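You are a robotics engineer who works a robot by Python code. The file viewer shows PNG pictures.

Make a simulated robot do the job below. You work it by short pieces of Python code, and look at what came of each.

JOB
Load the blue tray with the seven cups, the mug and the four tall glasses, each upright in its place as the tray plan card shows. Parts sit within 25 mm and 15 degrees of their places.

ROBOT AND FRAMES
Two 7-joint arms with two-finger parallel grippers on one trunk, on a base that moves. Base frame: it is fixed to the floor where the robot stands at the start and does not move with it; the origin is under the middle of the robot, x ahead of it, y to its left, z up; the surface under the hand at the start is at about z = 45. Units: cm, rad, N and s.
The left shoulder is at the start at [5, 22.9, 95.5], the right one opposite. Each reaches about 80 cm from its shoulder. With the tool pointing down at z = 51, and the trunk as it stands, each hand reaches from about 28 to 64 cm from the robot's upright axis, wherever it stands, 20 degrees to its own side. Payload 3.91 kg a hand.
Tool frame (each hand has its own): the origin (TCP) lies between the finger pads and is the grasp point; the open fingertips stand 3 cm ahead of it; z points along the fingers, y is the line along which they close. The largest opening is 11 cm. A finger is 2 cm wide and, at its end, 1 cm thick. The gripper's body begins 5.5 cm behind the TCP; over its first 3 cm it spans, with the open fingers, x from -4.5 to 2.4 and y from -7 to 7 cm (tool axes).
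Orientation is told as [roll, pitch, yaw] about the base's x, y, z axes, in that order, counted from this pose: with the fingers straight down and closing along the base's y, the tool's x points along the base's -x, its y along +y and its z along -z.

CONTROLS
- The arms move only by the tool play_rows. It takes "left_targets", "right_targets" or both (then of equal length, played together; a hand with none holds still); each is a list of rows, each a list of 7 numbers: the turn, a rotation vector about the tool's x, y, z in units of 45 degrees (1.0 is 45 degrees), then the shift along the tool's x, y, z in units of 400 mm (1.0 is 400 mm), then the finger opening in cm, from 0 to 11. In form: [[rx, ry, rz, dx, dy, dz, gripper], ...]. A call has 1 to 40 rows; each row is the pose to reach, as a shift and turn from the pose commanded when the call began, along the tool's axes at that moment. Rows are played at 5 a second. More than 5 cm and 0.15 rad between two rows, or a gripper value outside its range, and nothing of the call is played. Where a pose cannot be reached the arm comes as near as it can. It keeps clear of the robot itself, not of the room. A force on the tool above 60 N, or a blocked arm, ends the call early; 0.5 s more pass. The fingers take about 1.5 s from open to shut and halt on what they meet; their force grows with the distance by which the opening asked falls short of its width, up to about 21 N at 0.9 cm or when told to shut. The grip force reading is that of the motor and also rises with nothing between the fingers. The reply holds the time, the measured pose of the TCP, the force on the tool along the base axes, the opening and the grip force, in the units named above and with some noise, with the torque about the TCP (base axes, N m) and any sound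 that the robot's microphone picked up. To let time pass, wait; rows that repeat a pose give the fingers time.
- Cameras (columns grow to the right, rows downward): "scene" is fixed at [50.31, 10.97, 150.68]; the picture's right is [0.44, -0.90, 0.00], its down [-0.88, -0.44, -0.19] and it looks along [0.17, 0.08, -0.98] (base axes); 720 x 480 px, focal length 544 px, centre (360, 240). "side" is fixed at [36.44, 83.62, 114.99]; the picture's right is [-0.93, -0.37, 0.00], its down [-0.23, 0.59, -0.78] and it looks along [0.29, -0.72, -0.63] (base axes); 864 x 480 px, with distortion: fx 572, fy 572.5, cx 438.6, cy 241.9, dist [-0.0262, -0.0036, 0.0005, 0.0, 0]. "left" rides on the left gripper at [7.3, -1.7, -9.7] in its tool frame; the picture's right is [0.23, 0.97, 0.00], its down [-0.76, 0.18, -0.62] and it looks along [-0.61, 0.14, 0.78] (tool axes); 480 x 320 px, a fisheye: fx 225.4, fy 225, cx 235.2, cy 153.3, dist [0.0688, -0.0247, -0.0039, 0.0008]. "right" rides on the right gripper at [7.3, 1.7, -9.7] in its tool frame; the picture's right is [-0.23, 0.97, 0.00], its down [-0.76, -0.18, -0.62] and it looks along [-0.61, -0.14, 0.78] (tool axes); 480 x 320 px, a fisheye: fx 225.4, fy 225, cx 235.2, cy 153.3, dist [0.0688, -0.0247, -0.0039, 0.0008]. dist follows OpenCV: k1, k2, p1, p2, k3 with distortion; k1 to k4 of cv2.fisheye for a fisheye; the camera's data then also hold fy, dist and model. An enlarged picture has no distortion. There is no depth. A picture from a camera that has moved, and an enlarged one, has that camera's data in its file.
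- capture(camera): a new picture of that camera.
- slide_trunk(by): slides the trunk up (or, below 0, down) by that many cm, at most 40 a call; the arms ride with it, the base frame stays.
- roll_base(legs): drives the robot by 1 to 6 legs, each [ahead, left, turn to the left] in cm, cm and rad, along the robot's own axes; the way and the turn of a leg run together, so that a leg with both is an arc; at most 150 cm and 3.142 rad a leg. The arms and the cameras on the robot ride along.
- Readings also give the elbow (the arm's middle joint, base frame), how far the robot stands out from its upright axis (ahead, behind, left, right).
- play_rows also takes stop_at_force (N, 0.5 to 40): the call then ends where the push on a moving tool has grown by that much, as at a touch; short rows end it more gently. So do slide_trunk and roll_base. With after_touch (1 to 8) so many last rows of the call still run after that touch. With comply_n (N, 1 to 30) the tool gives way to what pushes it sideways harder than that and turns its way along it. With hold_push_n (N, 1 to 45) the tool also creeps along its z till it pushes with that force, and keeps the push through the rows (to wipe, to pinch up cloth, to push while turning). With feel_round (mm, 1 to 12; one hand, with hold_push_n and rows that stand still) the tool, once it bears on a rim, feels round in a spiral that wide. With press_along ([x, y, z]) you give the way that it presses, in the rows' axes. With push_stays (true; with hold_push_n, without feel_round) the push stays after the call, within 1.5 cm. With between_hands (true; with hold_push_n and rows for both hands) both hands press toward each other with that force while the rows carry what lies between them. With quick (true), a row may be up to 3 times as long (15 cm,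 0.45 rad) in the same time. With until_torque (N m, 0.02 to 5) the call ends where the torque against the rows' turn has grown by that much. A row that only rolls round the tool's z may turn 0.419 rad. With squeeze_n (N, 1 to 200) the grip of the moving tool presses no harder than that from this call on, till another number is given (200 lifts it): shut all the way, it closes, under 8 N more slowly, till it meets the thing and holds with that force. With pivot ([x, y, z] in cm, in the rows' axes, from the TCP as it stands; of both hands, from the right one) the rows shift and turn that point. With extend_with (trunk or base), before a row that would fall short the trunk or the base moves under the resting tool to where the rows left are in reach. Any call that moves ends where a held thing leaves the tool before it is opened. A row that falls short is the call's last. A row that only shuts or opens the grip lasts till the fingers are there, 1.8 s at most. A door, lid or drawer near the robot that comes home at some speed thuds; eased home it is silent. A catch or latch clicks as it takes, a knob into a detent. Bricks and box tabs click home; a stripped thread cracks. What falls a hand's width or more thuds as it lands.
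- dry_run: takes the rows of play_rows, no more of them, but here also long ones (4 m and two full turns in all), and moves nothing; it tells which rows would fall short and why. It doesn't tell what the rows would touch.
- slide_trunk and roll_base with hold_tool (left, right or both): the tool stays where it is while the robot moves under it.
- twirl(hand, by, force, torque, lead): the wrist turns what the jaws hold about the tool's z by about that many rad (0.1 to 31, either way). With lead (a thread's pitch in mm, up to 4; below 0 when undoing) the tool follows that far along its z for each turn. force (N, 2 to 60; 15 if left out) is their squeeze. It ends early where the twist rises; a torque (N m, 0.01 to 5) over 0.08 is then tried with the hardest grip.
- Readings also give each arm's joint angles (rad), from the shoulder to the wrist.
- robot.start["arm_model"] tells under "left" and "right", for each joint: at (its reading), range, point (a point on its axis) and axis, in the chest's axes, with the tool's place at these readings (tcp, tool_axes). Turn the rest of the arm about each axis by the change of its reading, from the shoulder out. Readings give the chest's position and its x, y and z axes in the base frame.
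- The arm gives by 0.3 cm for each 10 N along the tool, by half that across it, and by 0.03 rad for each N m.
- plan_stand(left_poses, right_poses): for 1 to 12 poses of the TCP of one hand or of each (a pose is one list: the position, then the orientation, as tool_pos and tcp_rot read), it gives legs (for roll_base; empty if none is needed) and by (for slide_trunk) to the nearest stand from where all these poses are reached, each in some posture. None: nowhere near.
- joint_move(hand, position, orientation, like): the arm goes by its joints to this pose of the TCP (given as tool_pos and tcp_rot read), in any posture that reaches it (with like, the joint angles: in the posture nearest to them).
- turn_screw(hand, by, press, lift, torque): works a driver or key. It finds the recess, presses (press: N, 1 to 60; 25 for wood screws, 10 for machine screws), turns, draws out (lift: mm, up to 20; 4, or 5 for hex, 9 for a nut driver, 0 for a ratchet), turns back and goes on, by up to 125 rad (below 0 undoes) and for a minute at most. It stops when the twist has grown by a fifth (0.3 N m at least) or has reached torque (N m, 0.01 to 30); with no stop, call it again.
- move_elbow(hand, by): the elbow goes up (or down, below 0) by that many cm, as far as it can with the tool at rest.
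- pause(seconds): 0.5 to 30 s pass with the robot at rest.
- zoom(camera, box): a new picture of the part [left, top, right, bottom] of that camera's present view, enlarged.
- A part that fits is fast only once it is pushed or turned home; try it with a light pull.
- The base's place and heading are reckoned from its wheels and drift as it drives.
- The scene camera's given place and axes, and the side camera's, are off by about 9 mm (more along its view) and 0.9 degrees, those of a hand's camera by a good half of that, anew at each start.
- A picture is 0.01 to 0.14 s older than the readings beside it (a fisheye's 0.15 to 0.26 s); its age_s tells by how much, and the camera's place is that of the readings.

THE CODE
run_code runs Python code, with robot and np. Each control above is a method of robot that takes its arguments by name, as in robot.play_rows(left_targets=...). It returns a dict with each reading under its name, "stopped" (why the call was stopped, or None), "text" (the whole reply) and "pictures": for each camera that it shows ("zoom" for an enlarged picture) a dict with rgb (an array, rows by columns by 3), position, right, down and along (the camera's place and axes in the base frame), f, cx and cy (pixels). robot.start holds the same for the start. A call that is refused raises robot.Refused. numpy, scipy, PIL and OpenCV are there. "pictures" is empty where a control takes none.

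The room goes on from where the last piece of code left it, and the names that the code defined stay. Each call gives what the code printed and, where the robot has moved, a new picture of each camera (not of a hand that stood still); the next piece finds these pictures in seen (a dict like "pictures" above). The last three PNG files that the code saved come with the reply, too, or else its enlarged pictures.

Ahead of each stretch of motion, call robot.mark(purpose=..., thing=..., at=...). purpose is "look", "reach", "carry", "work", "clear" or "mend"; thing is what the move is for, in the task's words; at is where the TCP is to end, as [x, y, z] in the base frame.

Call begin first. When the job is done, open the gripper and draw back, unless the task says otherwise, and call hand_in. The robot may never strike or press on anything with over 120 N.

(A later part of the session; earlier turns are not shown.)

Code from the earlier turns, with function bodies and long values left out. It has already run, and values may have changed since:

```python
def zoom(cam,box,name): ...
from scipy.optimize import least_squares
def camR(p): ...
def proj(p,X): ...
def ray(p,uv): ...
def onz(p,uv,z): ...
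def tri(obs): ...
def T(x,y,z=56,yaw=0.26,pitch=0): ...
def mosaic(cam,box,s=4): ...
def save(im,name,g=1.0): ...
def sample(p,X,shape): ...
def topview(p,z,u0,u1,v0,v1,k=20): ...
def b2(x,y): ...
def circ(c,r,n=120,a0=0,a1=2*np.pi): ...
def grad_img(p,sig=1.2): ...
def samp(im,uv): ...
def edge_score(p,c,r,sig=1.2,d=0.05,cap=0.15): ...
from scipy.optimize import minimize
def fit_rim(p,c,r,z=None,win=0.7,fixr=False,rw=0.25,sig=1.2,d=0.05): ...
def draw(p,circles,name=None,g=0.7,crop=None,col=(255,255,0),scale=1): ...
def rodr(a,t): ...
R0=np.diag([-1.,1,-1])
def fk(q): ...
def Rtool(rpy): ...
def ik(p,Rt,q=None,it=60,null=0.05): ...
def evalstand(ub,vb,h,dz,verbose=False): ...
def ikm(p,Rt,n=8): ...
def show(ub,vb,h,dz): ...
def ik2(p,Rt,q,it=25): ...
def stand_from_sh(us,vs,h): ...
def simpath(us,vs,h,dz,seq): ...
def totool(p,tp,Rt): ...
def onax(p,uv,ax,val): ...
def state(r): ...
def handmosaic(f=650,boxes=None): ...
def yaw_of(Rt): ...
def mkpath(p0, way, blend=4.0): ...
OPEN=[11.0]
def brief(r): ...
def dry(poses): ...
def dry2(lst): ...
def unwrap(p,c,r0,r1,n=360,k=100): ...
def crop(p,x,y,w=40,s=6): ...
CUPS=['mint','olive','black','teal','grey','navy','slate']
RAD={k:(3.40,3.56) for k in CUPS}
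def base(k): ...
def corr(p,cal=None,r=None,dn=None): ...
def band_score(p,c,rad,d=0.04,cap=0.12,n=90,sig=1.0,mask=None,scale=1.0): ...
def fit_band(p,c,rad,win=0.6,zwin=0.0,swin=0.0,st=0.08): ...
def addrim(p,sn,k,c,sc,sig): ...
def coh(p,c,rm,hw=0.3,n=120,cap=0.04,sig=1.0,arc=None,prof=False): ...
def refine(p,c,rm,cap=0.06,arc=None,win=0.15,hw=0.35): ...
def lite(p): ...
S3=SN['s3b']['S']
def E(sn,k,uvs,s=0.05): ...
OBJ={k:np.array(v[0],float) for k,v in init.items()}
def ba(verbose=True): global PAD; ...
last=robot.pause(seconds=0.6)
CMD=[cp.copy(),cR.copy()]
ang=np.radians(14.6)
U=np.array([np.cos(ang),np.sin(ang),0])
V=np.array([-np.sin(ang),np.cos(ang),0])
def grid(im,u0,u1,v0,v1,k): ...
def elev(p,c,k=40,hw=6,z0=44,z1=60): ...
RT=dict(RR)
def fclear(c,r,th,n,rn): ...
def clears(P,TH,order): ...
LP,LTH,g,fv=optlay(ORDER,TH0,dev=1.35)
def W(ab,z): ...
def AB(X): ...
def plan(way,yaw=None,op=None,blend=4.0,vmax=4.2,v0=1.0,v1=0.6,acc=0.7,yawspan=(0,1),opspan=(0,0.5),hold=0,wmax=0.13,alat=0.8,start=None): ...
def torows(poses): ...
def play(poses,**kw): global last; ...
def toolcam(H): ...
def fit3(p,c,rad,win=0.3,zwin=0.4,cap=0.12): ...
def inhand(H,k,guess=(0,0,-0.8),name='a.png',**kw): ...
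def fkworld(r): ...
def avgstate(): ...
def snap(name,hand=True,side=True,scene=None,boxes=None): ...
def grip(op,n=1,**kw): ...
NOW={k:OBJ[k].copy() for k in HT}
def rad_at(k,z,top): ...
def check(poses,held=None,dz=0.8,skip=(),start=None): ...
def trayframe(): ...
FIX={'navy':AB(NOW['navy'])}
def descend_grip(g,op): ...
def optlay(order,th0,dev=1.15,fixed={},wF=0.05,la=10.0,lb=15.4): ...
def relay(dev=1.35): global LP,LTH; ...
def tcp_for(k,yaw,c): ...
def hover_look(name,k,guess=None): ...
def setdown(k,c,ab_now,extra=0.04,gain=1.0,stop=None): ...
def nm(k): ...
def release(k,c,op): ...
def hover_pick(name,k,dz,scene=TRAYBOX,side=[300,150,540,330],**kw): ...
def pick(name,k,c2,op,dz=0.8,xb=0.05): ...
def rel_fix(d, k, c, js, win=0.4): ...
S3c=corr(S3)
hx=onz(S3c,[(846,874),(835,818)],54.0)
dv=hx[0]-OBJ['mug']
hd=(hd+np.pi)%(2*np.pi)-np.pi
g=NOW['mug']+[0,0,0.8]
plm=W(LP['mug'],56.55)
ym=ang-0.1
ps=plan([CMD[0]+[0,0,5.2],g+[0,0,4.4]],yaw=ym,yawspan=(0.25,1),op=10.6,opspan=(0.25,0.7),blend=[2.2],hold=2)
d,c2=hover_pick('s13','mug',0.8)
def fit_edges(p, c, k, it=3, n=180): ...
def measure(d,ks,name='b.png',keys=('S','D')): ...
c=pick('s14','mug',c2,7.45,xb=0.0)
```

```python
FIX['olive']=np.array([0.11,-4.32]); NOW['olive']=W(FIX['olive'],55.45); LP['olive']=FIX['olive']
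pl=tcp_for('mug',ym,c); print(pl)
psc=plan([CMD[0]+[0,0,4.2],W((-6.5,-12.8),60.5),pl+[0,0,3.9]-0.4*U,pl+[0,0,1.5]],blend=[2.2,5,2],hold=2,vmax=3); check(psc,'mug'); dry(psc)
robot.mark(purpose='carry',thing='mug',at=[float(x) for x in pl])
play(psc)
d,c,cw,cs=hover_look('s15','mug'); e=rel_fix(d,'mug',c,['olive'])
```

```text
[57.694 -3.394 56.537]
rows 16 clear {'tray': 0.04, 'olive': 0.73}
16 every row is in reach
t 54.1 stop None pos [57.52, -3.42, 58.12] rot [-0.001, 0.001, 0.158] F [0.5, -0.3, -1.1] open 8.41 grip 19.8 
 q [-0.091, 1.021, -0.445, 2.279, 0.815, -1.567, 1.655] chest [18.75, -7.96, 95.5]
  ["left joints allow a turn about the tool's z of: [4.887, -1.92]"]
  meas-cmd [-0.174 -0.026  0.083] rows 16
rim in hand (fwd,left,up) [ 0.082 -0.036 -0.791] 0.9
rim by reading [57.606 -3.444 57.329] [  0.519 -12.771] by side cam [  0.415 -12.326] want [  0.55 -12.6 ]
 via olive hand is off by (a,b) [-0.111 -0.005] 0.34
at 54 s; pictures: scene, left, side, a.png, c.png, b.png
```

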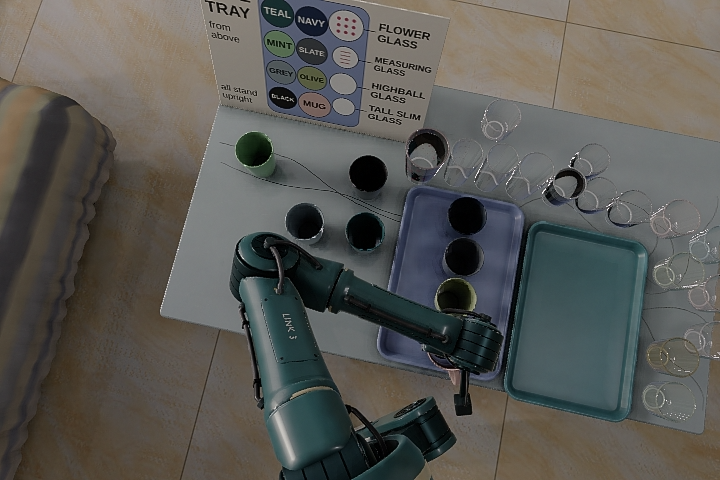

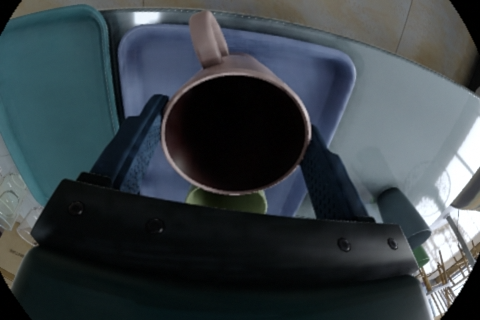

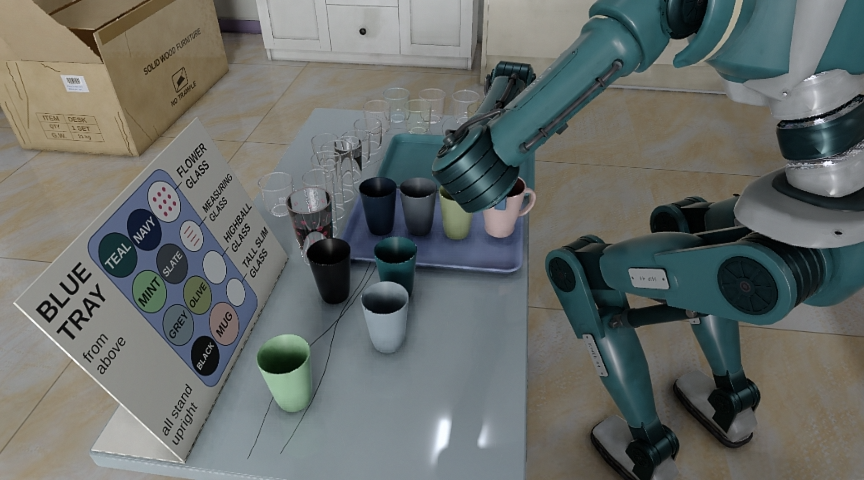

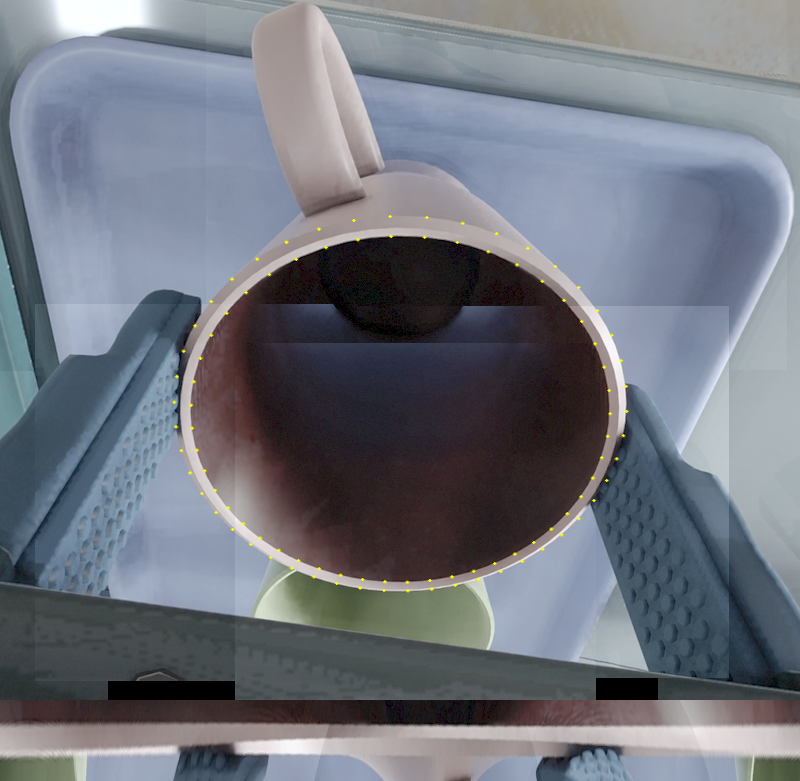

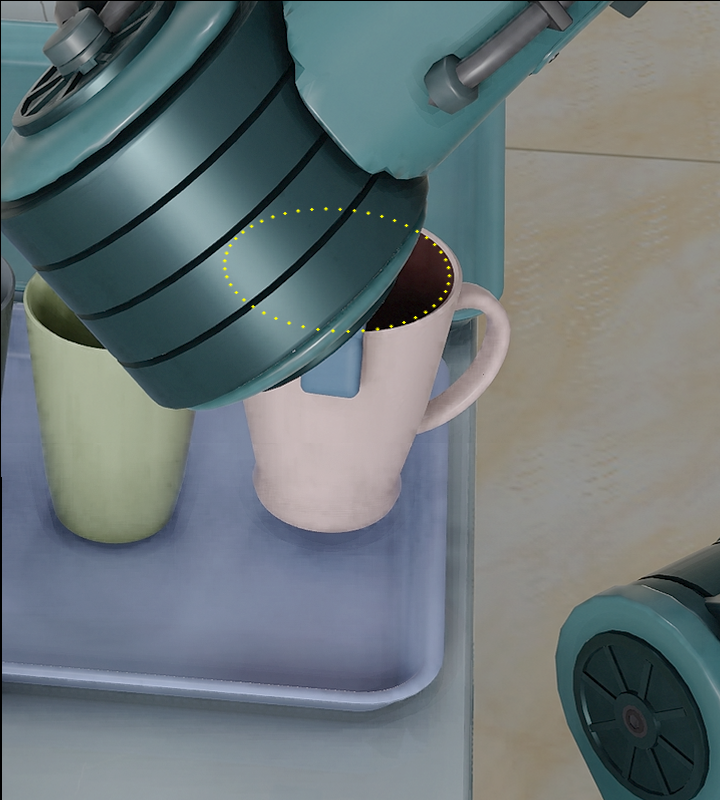

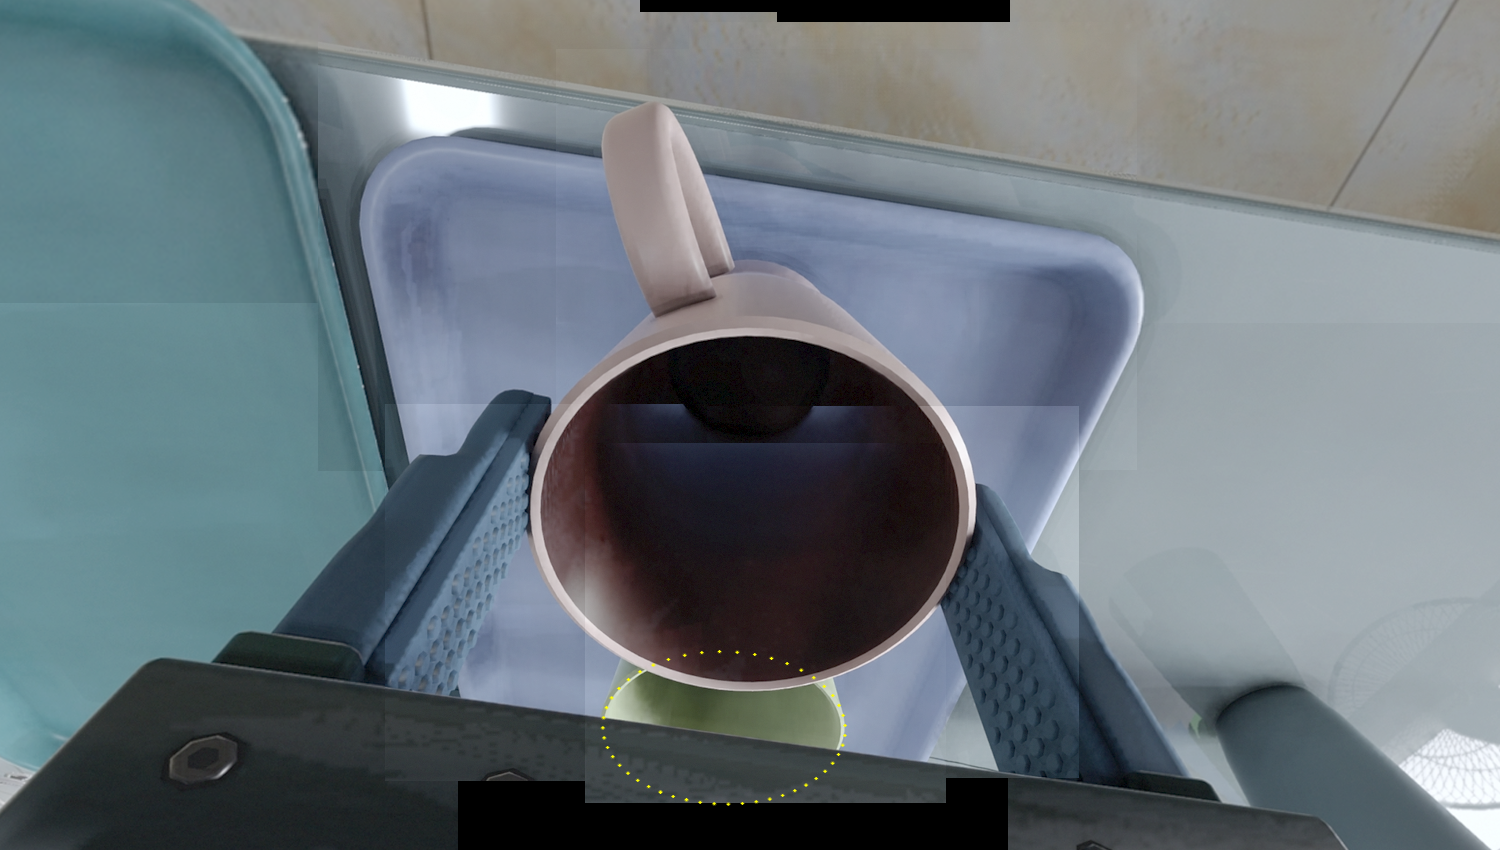

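```python
LP['mug']=np.array([0.55,-12.56])
setdown('mug',c,(0.40,-12.65),extra=0.02)
```

```text
t 55.4 stop None pos [57.78, -3.32, 56.54] rot [0.0, 0.001, 0.158] F [-0.2, 0.6, 4.8] open 8.41 grip 20.4 
 q [-0.098, 1.002, -0.466, 2.236, 0.785, -1.536, 1.634] chest [18.72, -7.97, 95.52]
  ["left joints allow a turn about the tool's z of: [4.887, -2.269]"]
  meas-cmd [-0.039  0.197  0.122] rows 6
rim by reading [  0.487 -12.494] 55.74890290919011
at 55 s; pictures: scene, left, side
```

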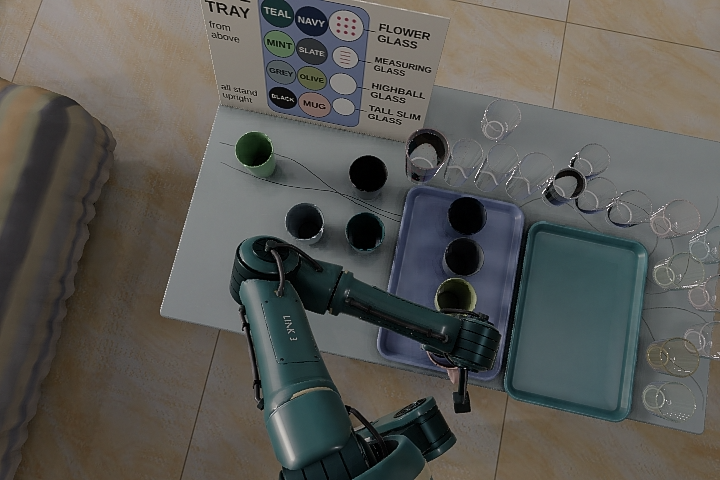

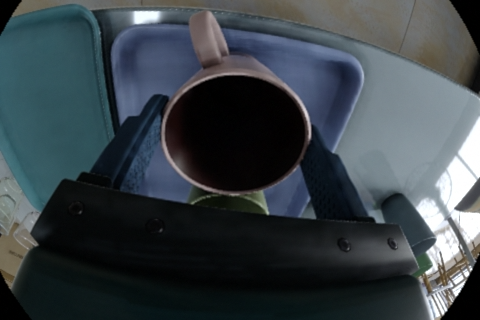

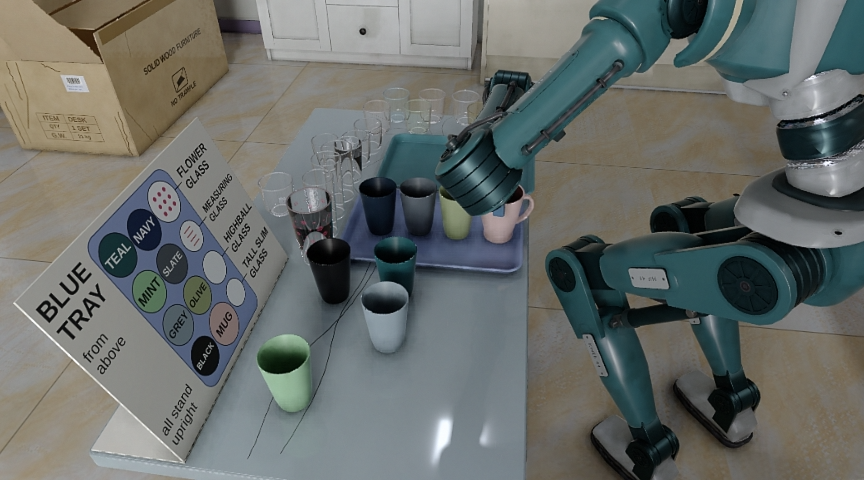

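```python
release('mug',c,9.4)
g=NOW['flower']+[0,0,0.8]; yg=ang-np.radians(58)
ps=plan([CMD[0]+[0,0,5.5],(72,6,63.6),g+[0,0,4.4]],yaw=yg,yawspan=(0.15,0.9),op=10.0,opspan=(0.2,0.6),blend=[2.5,10],hold=2); check(ps); dry(ps)
robot.mark(purpose='reach',thing='flower glass',at=[float(x) for x in g])
play(ps)
d,c2=hover_pick('s16','flower',0.8); measure(d,['navy','slate','olive','mug'])
```

```text
t 56.4 stop None pos [57.78, -3.31, 56.54] rot [-0.002, 0.001, 0.158] F [0.1, -0.4, -0.2] open 9.43 grip 0.0 
 q [-0.098, 1.004, -0.464, 2.238, 0.785, -1.536, 1.634] chest [18.74, -7.97, 95.5]
  ["left joints allow a turn about the tool's z of: [4.887, -2.269]"]
  meas-cmd [-0.039  0.207  0.122] rows 1
rows 18 clear {'Fmug': 0.27}
18 every row is in reach
t 60.1 stop None pos [87.19, 15.3, 63.41] rot [0.002, -0.002, -0.759] F [0.0, 0.6, 0.3] open 10.05 grip 0.1 
 q [0.264, 1.23, -0.253, 1.213, 1.253, -1.478, -0.33] chest [18.82, -8.04, 95.69]
  ["left joints allow a turn about the tool's z of: [2.618, -4.363]"]
  meas-cmd [-0.084  0.008  0.005] rows 18
rim in hand (fwd,left,up) [ 0.404  0.096 -5.549] 0.58
expected [ 0.028  0.021 -5.203] at known height [ 0.23   0.054 -5.203] world [87.444 15.177 58.205] map [87.274 15.292 58.205]
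navy [array([-0.6 , 10.67]), array([-0.45, 10.7 ])] want [-0.602 10.673]
slate [array([0.19, 3.17]), array([0.35, 3.14])] want [0.191 3.175]
olive [array([ 0.01, -4.3 ]), array([ 0.24, -4.34])] want [ 0.11 -4.32]
mug [array([  0.38, -12.39]), array([  0.53, -12.43])] want [  0.55 -12.56]
at 60 s; pictures: scene, left, side, a.png, b.png
```

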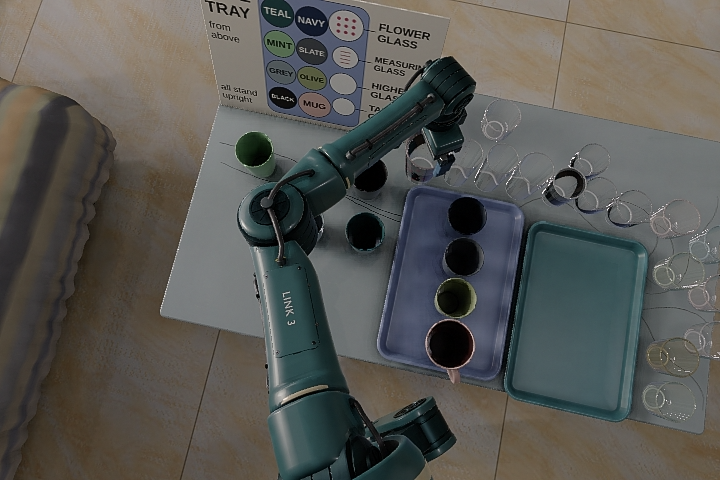

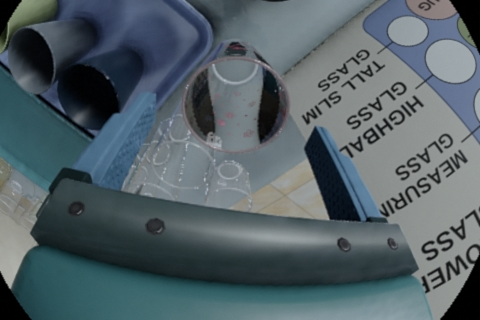

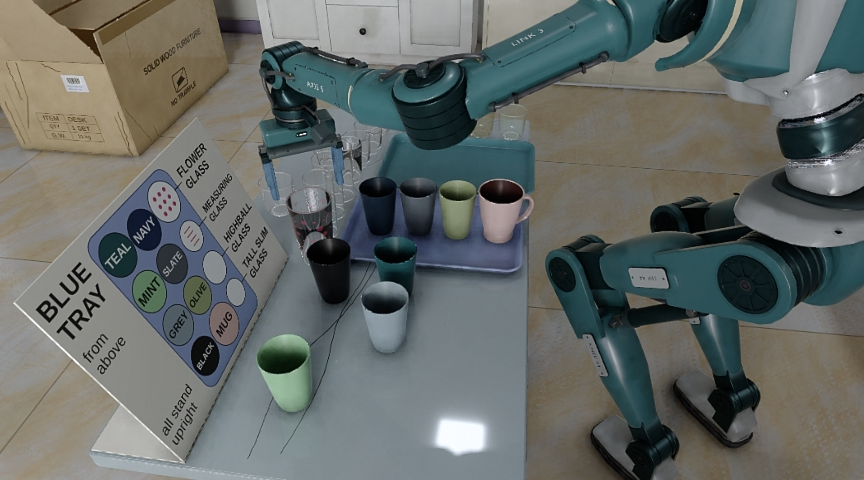

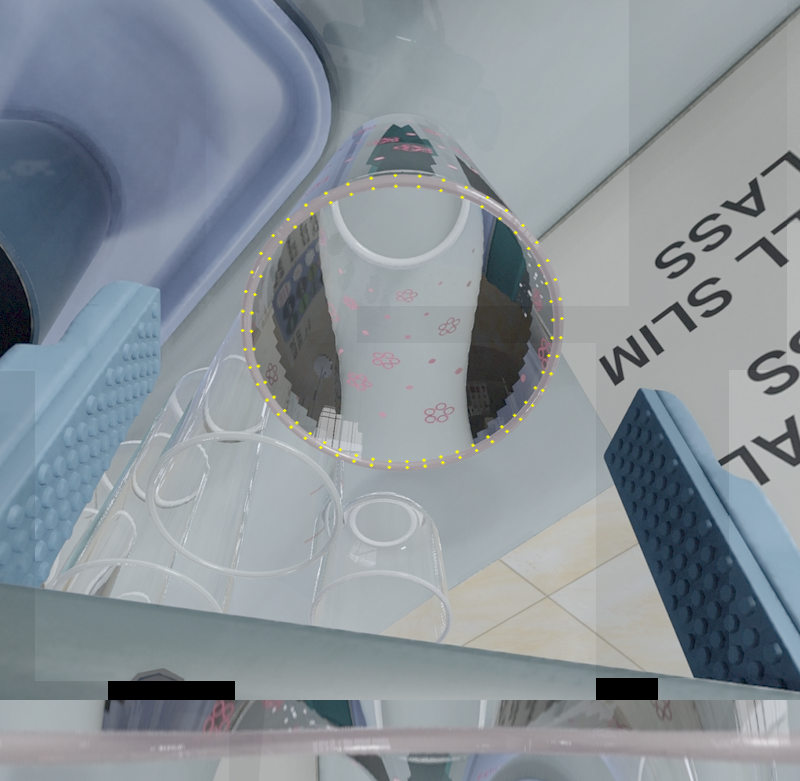

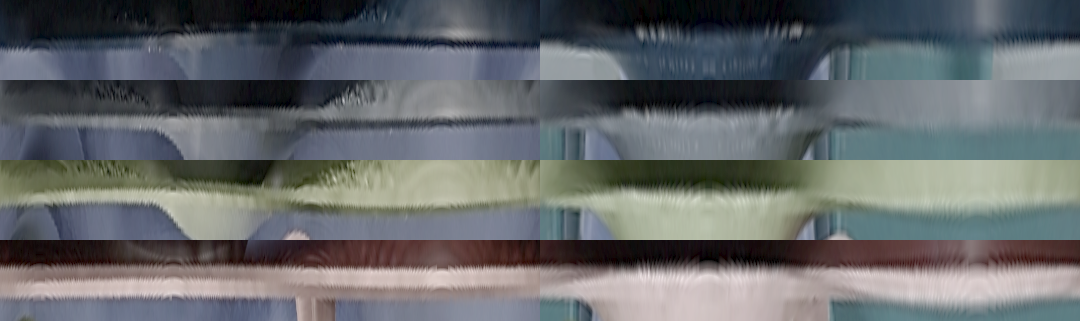

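```python
FIX['mug']=np.array([0.38,-12.40]); NOW['mug']=W(FIX['mug'],55.75)
def ptfit(H,uv,r=None,z=None,off=(450,250)):
    Ht=toolcam(H); uv=np.array(uv,float)+off
    def f(x):
        zz=x[2] if z is None else z; rr=x[2] if r is None else r
        return np.linalg.norm(onz(Ht,uv,zz)[:,:2]-x[:2],axis=1)-rr
    o=least_squares(f,[0,0,-3 if z is None else 3]); return o.x,o.fun
uv=[(248,322),(560,320),(405,180),(405,465.5)]
print(ptfit(d['H'],uv,z=-5.2),ptfit(d['H'],uv,r=3.88))
uv=[(151,497),(341,505),(232,435),(262,572)]
print('meas',ptfit(d['H'],uv,z=-5.08),ptfit(d['H'],uv,r=2.81))
tp,Rt=state(d['r']); print(R0@Rt.T@(NOW['meas']-tp))
Ht=toolcam(d['H']); cc=refine(Ht,c2,3.88,0.06,win=0.2); print(cc)
save(unwrap(Ht,cc,3.48,4.28,n=800),'a.png',0.7)
```

```text
(array([0.239, 0.113, 3.822]), array([-0.002, -0.002,  0.003,  0.002])) (array([ 0.35 ,  0.141, -5.42 ]), array([-0.002, -0.002,  0.003,  0.002]))
meas (array([ 6.502, -3.215,  2.752]), array([ 0.04 ,  0.04 , -0.044, -0.035])) (array([-9.372, -0.069,  9.341]), array([0., 0., 0., 0.]))
[ 6.433 -3.284 -5.079]
[ 0.275  0.061 -5.203]
at 60 s; pictures: a.png
```

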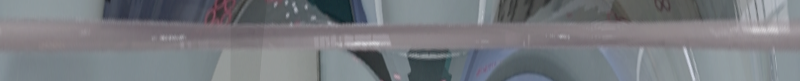

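```python
RAD['flower']=(3.69,3.96)
c=pick('s17','flower',np.array([0.25,0.09,-5.2]),6.9,xb=0.03); relay()
```

```text
t 62.0 stop None pos [87.45, 15.32, 59.01] rot [0.002, 0.0, -0.759] F [-0.8, 0.1, 0.4] open 7.8 grip 18.4 
 q [0.291, 1.145, -0.297, 1.114, 1.19, -1.412, -0.375] chest [18.82, -8.04, 95.69]
  ["left joints allow a turn about the tool's z of: [2.618, -4.363]"]
  meas-cmd [-0.078  0.08   0.005] rows 6
rim in hand (fwd,left,up) [ 0.058 -0.052 -0.797] 0.62
navy [-0.6  10.67] dev 1.04 0 fixed
slate [0.19 3.17] dev 0.95 0 fixed
olive [ 0.11 -4.32] dev 0.73 0 fixed
mug [  0.38 -12.4 ] dev 0.36 0 fixed
flower [ 7.15 12.55] dev 0.34 0 
meas [7.03 5.06] dev 0.91 0 
g4 [ 7.08 -2.64] dev 0.93 60 
g3 [ 7.4  -9.45] dev 1.23 0 
black [ -7.58 -10.55] dev 1.3 90 
grey [-7.58 -2.87] dev 0.88 39 
mint [-7.58  4.82] dev 0.55 40 
teal [-7.58 12.98] dev 0.7 40 
{'flower-navy': 0.65, 'meas-slate': 0.65, 'meas-flower': 0.57, 'g4-olive': 0.38, 'Fg4-olive': 0.63, 'Fg4-meas': 0.59, 'g3-mug': 0.46, 'g3-g4': 0.63, 'black-mug': 0.33, 'grey-olive': 0.69, 'grey-black': 0.54, 'Fmint-navy': 0.57, 'mint-grey': 0.55, 'teal-navy': 0.21}
at 62 s; pictures: scene, left, side, a.png
```

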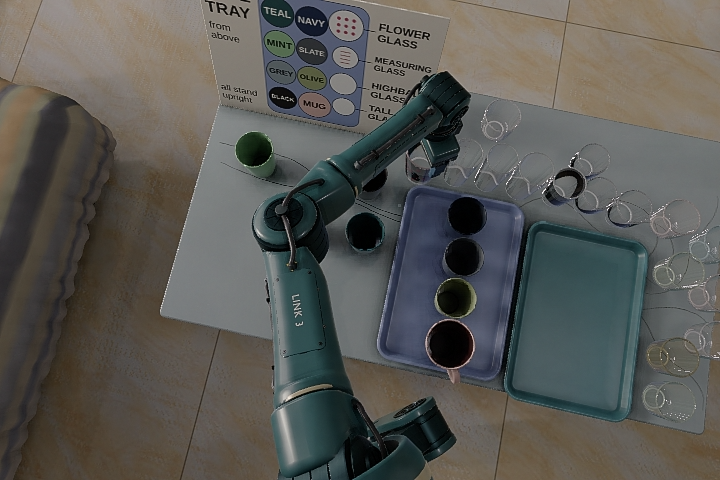

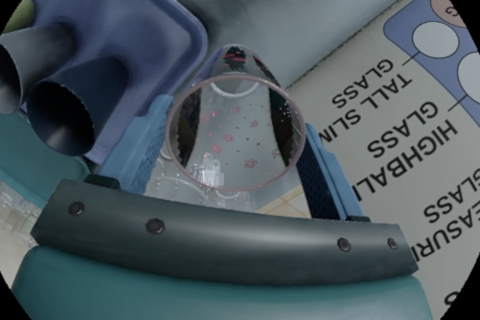

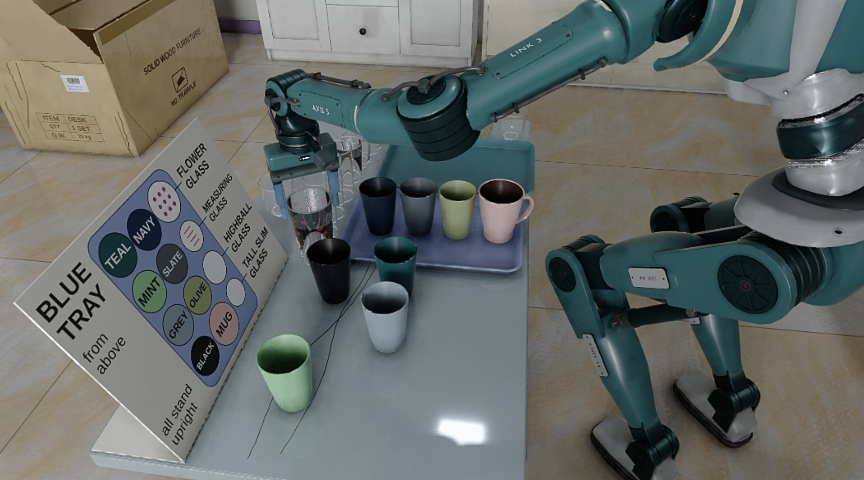

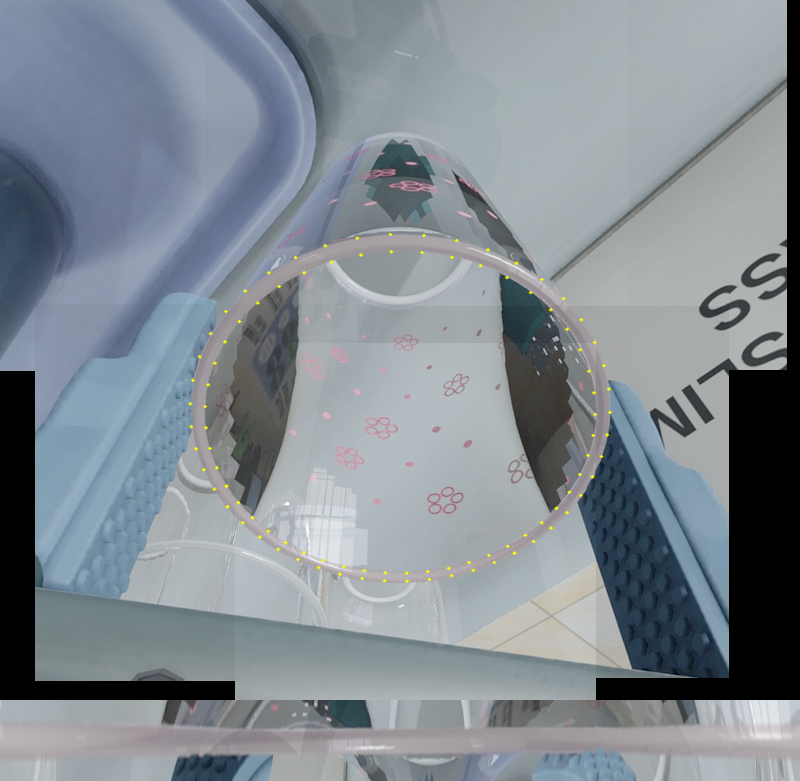

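```python
LP['flower']=np.array([7.02,12.45]); RT['flower']=3.96
yp=ang-np.radians(28); pl=tcp_for('flower',yp,c); print(pl)
p0=CMD[0].copy()
psc=plan([p0+[0,0,4.5]+0.35*V,p0+[0,0,13]-6*U,pl+[0,0,13]-0.5*V,pl+[0,0,1.5]],yaw=yp,yawspan=(0.15,0.75),blend=[2,4.5,4],hold=2); check(psc,'flower'); dry(psc)
```

```text
[83.607 -3.314 59.297]
rows 22 clear {'navy': 0.52, 'meas': 0.2, 'tray': 0.14}
22 every row is in reach
at 62 s; pictures: scene, side
```

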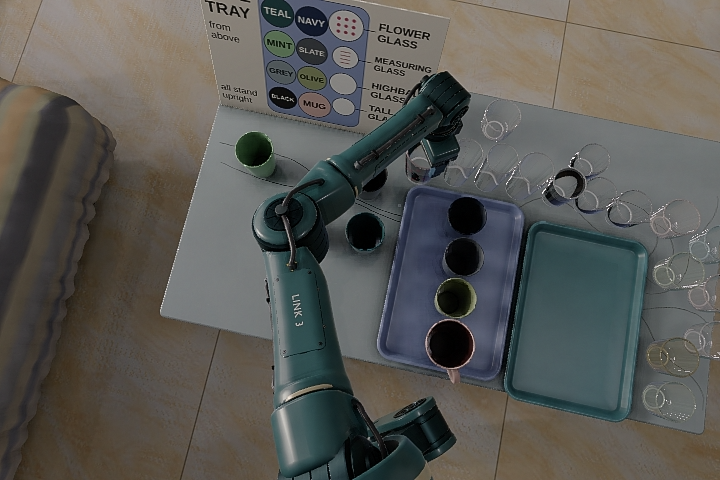

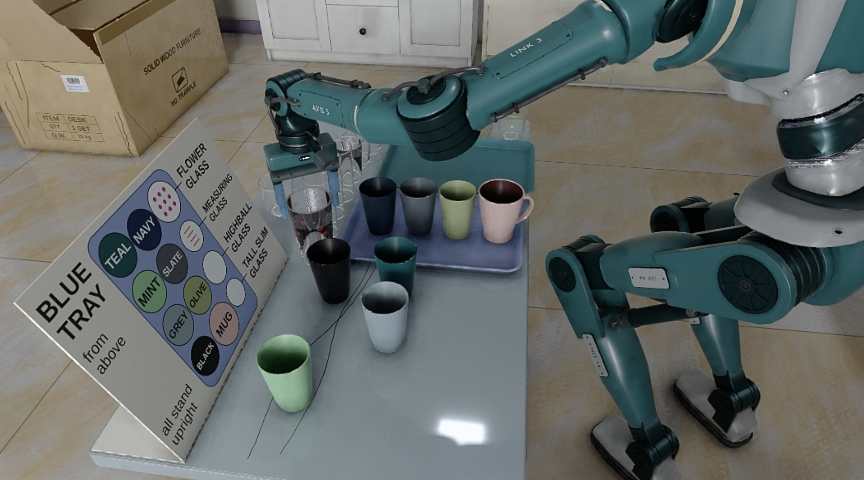

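```python
psc=plan([p0+[0,0,4.5]+0.5*V,p0+[0,0,13.5]-6*U,pl+[0,0,13.3]-0.9*V,pl+[0,0,1.5]],yaw=yp,yawspan=(0.15,0.75),blend=[2,4.5,3.5],hold=2,v0=0.6); check(psc,'flower')
robot.mark(purpose='carry',thing='flower glass',at=[float(x) for x in pl])
play(psc)
d,c,cw,cs=hover_look('s18','flower'); e=rel_fix(d,'flower',c,['navy','slate'])
```

```text
rows 22 clear {'navy': 0.52, 'meas': 0.2, 'tray': 0.13}
t 66.5 stop None pos [83.46, -3.18, 60.58] rot [0.003, -0.002, -0.236] F [-0.1, 0.0, -2.9] open 7.8 grip 19.0 
 q [0.564, 0.918, -0.518, 1.365, 1.011, -1.595, 0.583] chest [18.83, -8.04, 95.64]
  ["left joints allow a turn about the tool's z of: [3.665, -3.665]"]
  meas-cmd [-0.147  0.134 -0.217] rows 22
rim in hand (fwd,left,up) [ 0.064 -0.052 -0.804] 0.67
rim by reading [83.512 -3.244 59.776] [ 6.856 12.349] by side cam [ 6.827 12.451] want [ 7.02 12.45]
 via navy hand is off by (a,b) [-0.134 -0.014] 0.88
 via slate hand is off by (a,b) [-0.153  0.048] 0.25
at 67 s; pictures: scene, left, side, a.png, c.png, b.png
```

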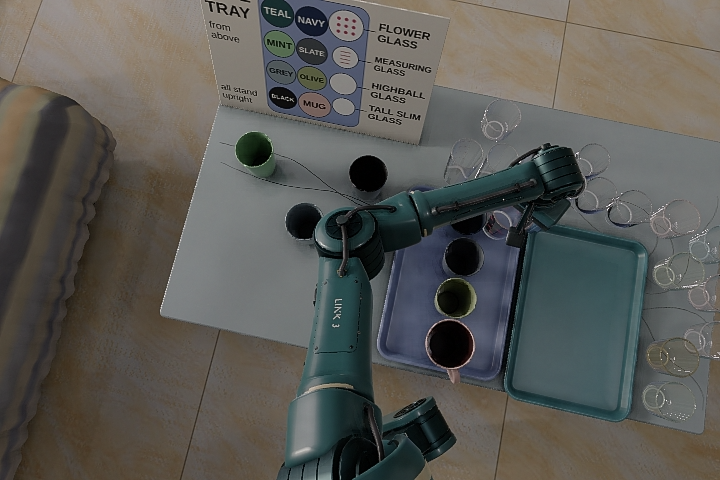

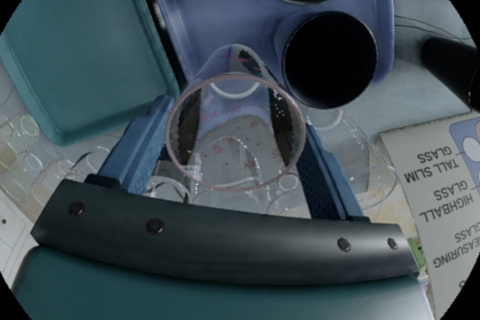

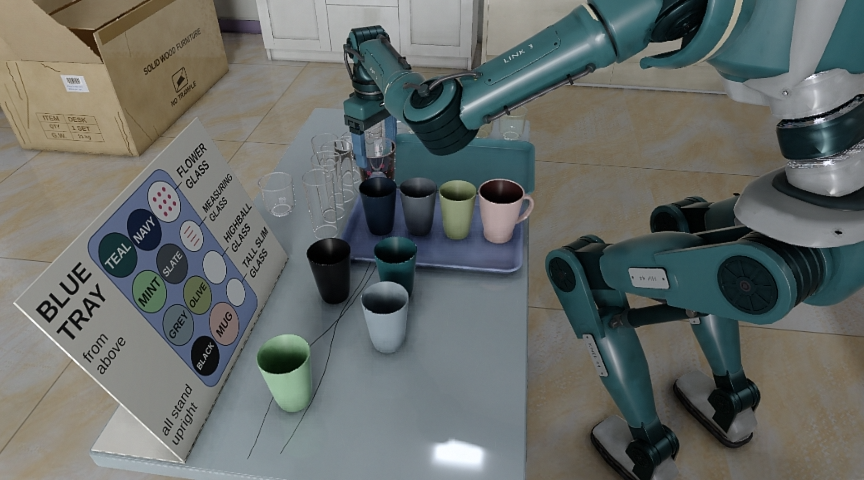

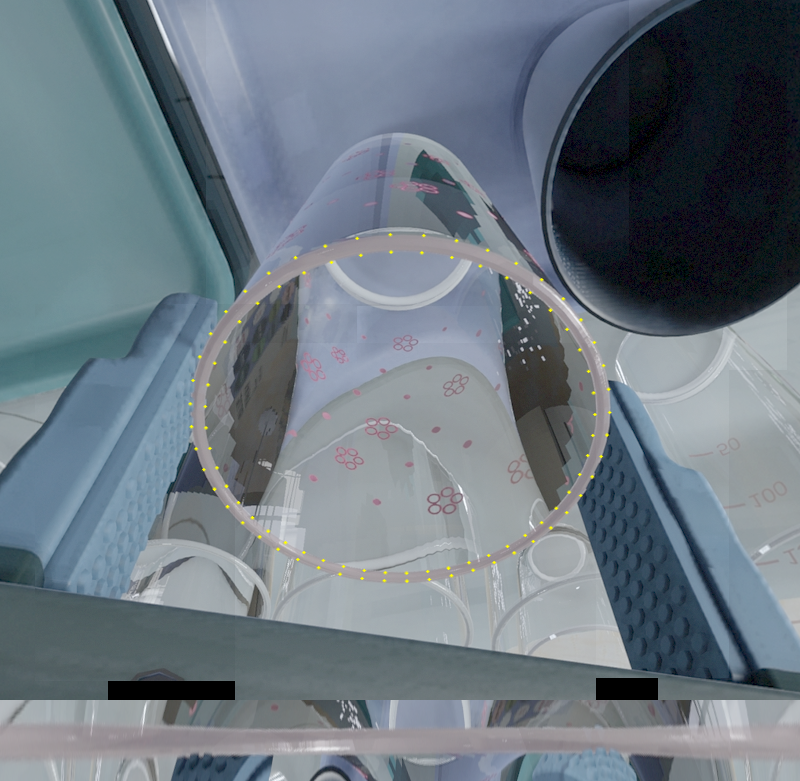

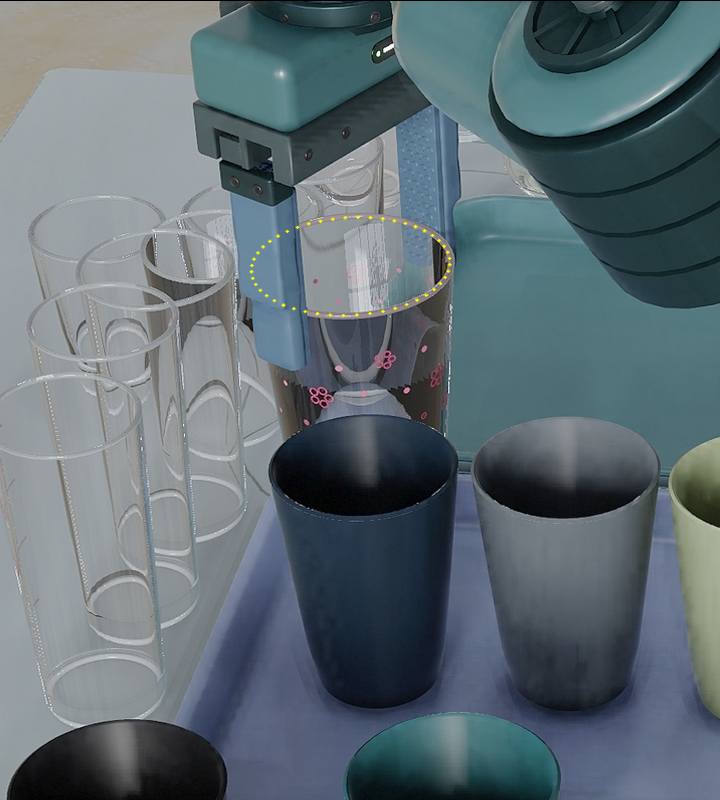

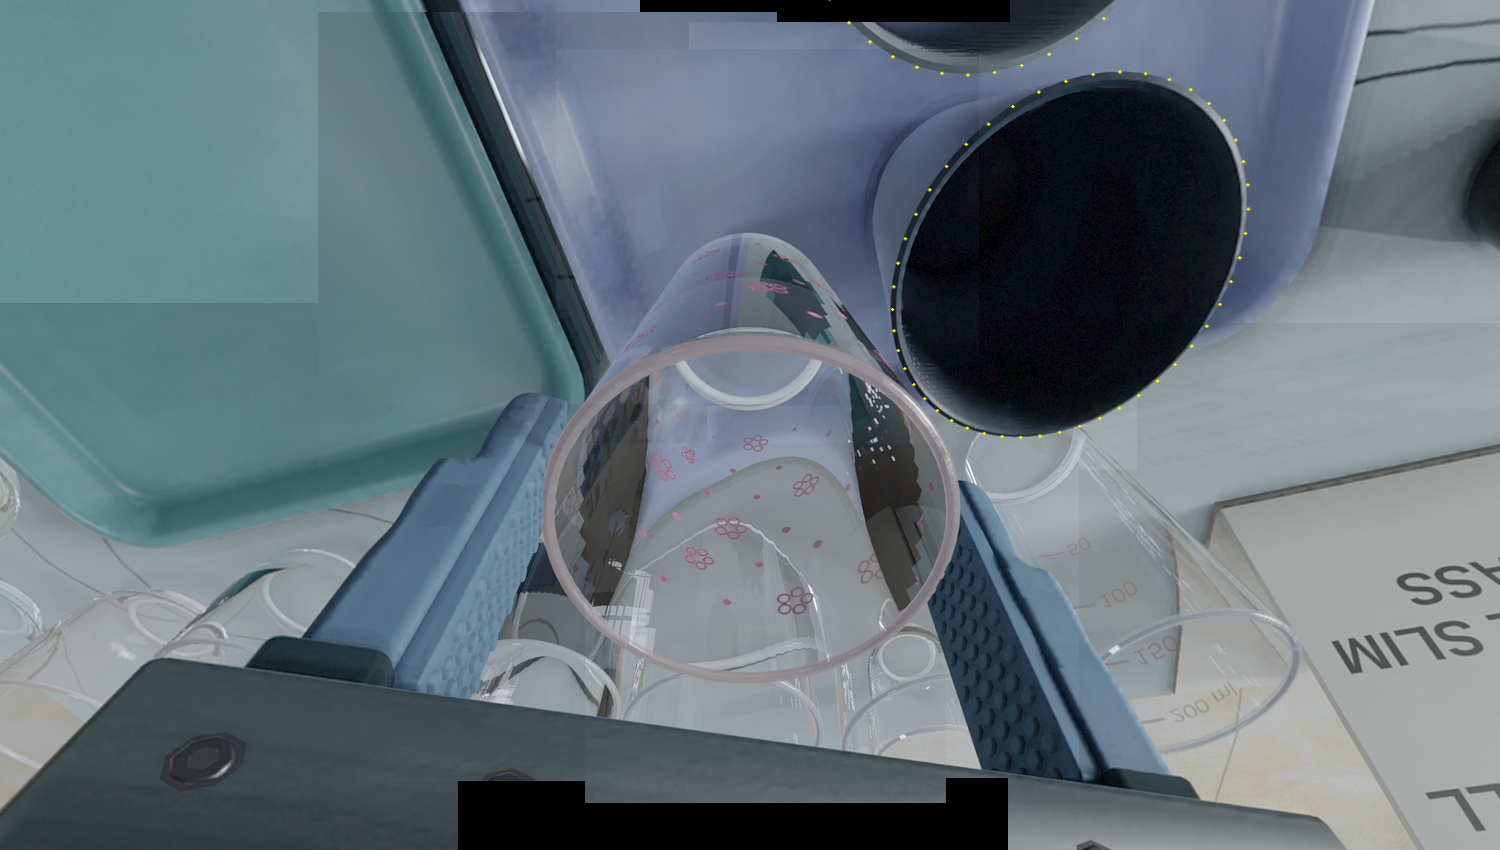

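```python
setdown('flower',c,(6.72,12.38),extra=0.06)
```

```text
t 67.8 stop None pos [83.76, -3.66, 59.41] rot [0.001, -0.002, -0.236] F [-0.4, 0.2, -2.1] open 7.8 grip 18.3 
 q [0.567, 0.892, -0.531, 1.328, 0.991, -1.571, 0.571] chest [18.83, -8.04, 95.64]
  ["left joints allow a turn about the tool's z of: [3.665, -3.491]"]
  meas-cmd [ 0.01  -0.073 -0.05 ] rows 6
rim by reading [ 7.397 12.518] 58.606548640204664
at 68 s; pictures: scene, left, side
```

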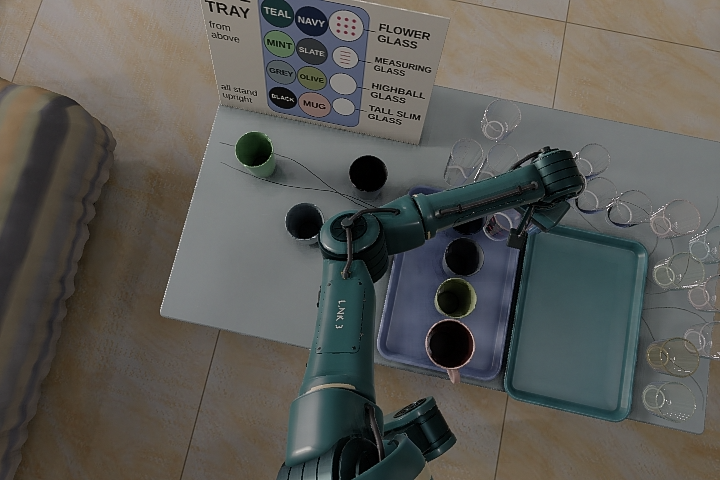

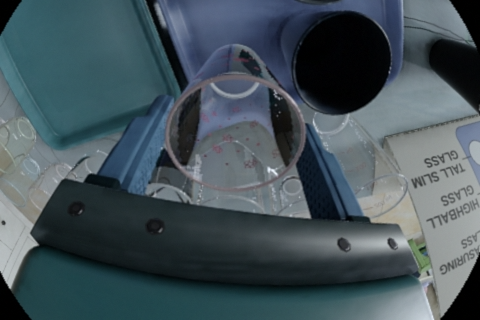

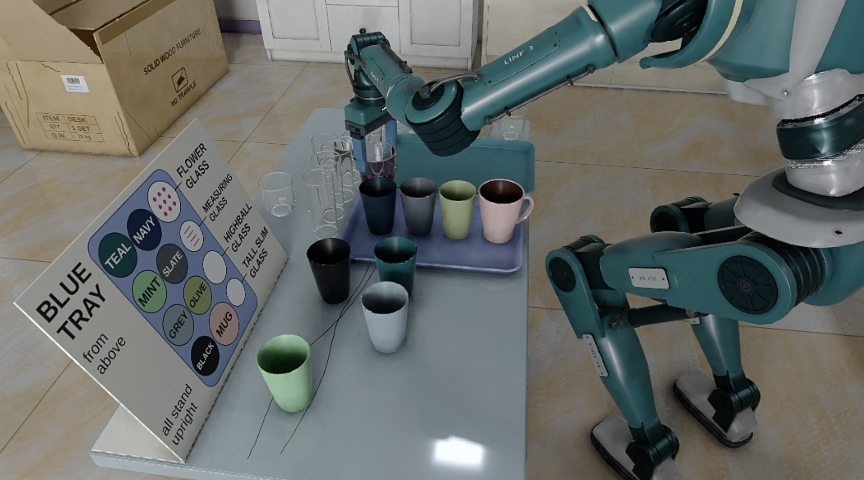

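```python
d=snap('s19',side=False); e=rel_fix(d,'flower',c,['navy','slate']); tp,Rt=state(last); print(AB(tp+Rt@R0@c)+e[0])
```

```text
via navy hand is off by (a,b) [-0.257 -0.112] 0.87
 via slate hand is off by (a,b) [-0.279 -0.053] 0.22
[ 7.14  12.406]
at 68 s; pictures: b.png
```

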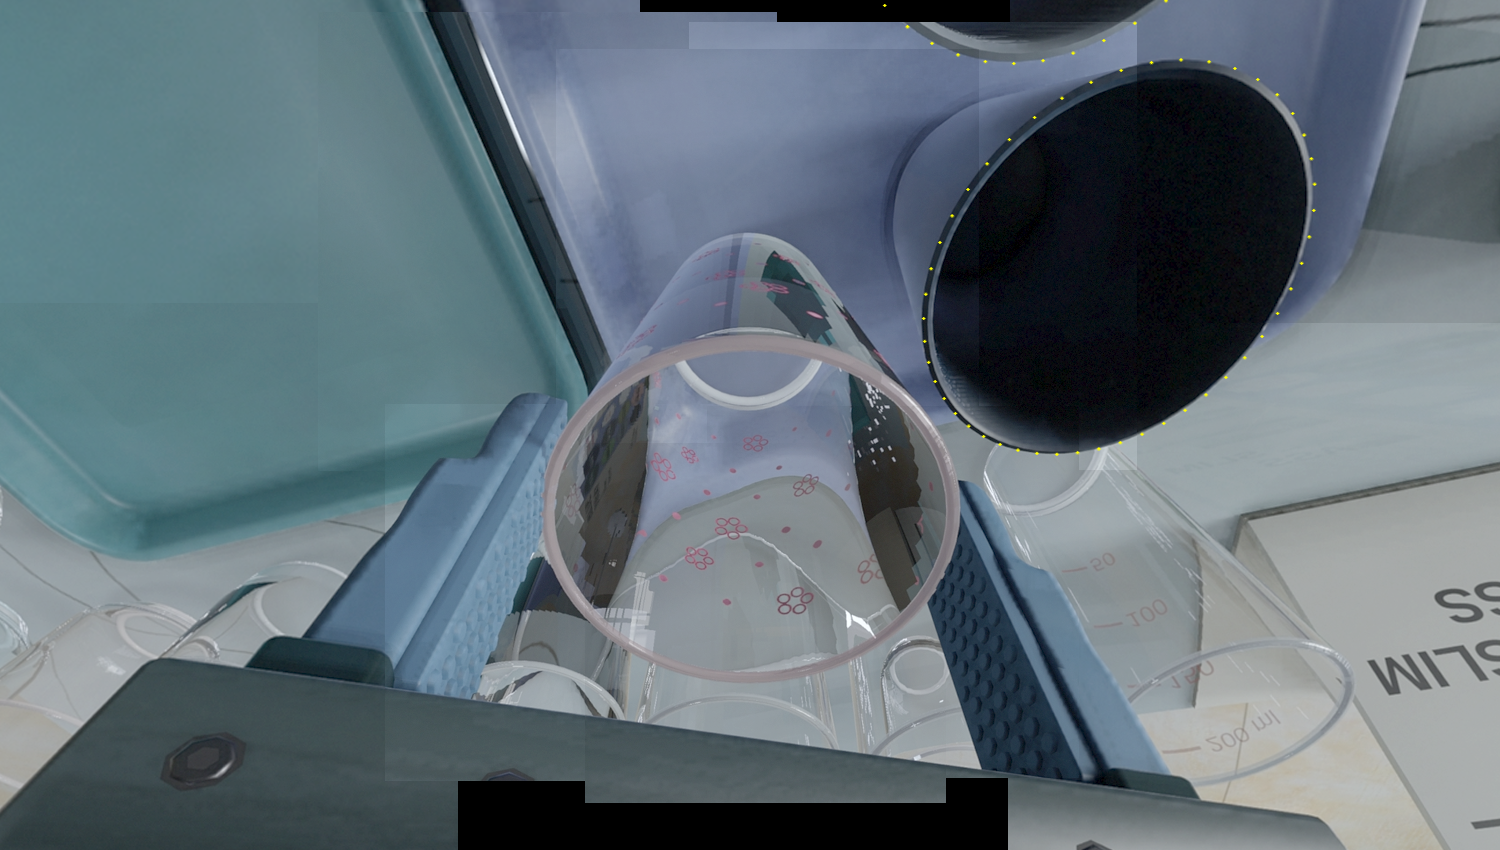

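```python
t_=CMD[0]+[0,0,-0.25]+0.04*V
play([(t_,yaw_of(CMD[1]),OPEN[0])]*2)
```

```text
t 68.3 stop None pos [83.63, -3.49, 59.32] rot [-0.002, -0.002, -0.236] F [-0.4, -0.2, 1.2] open 7.8 grip 18.7 
 q [0.564, 0.894, -0.529, 1.328, 0.993, -1.566, 0.569] chest [18.8, -8.05, 95.65]
  ["left joints allow a turn about the tool's z of: [3.665, -3.491]"]
  meas-cmd [-0.11   0.058  0.11 ] rows 2
at 68 s; pictures: scene, side
```

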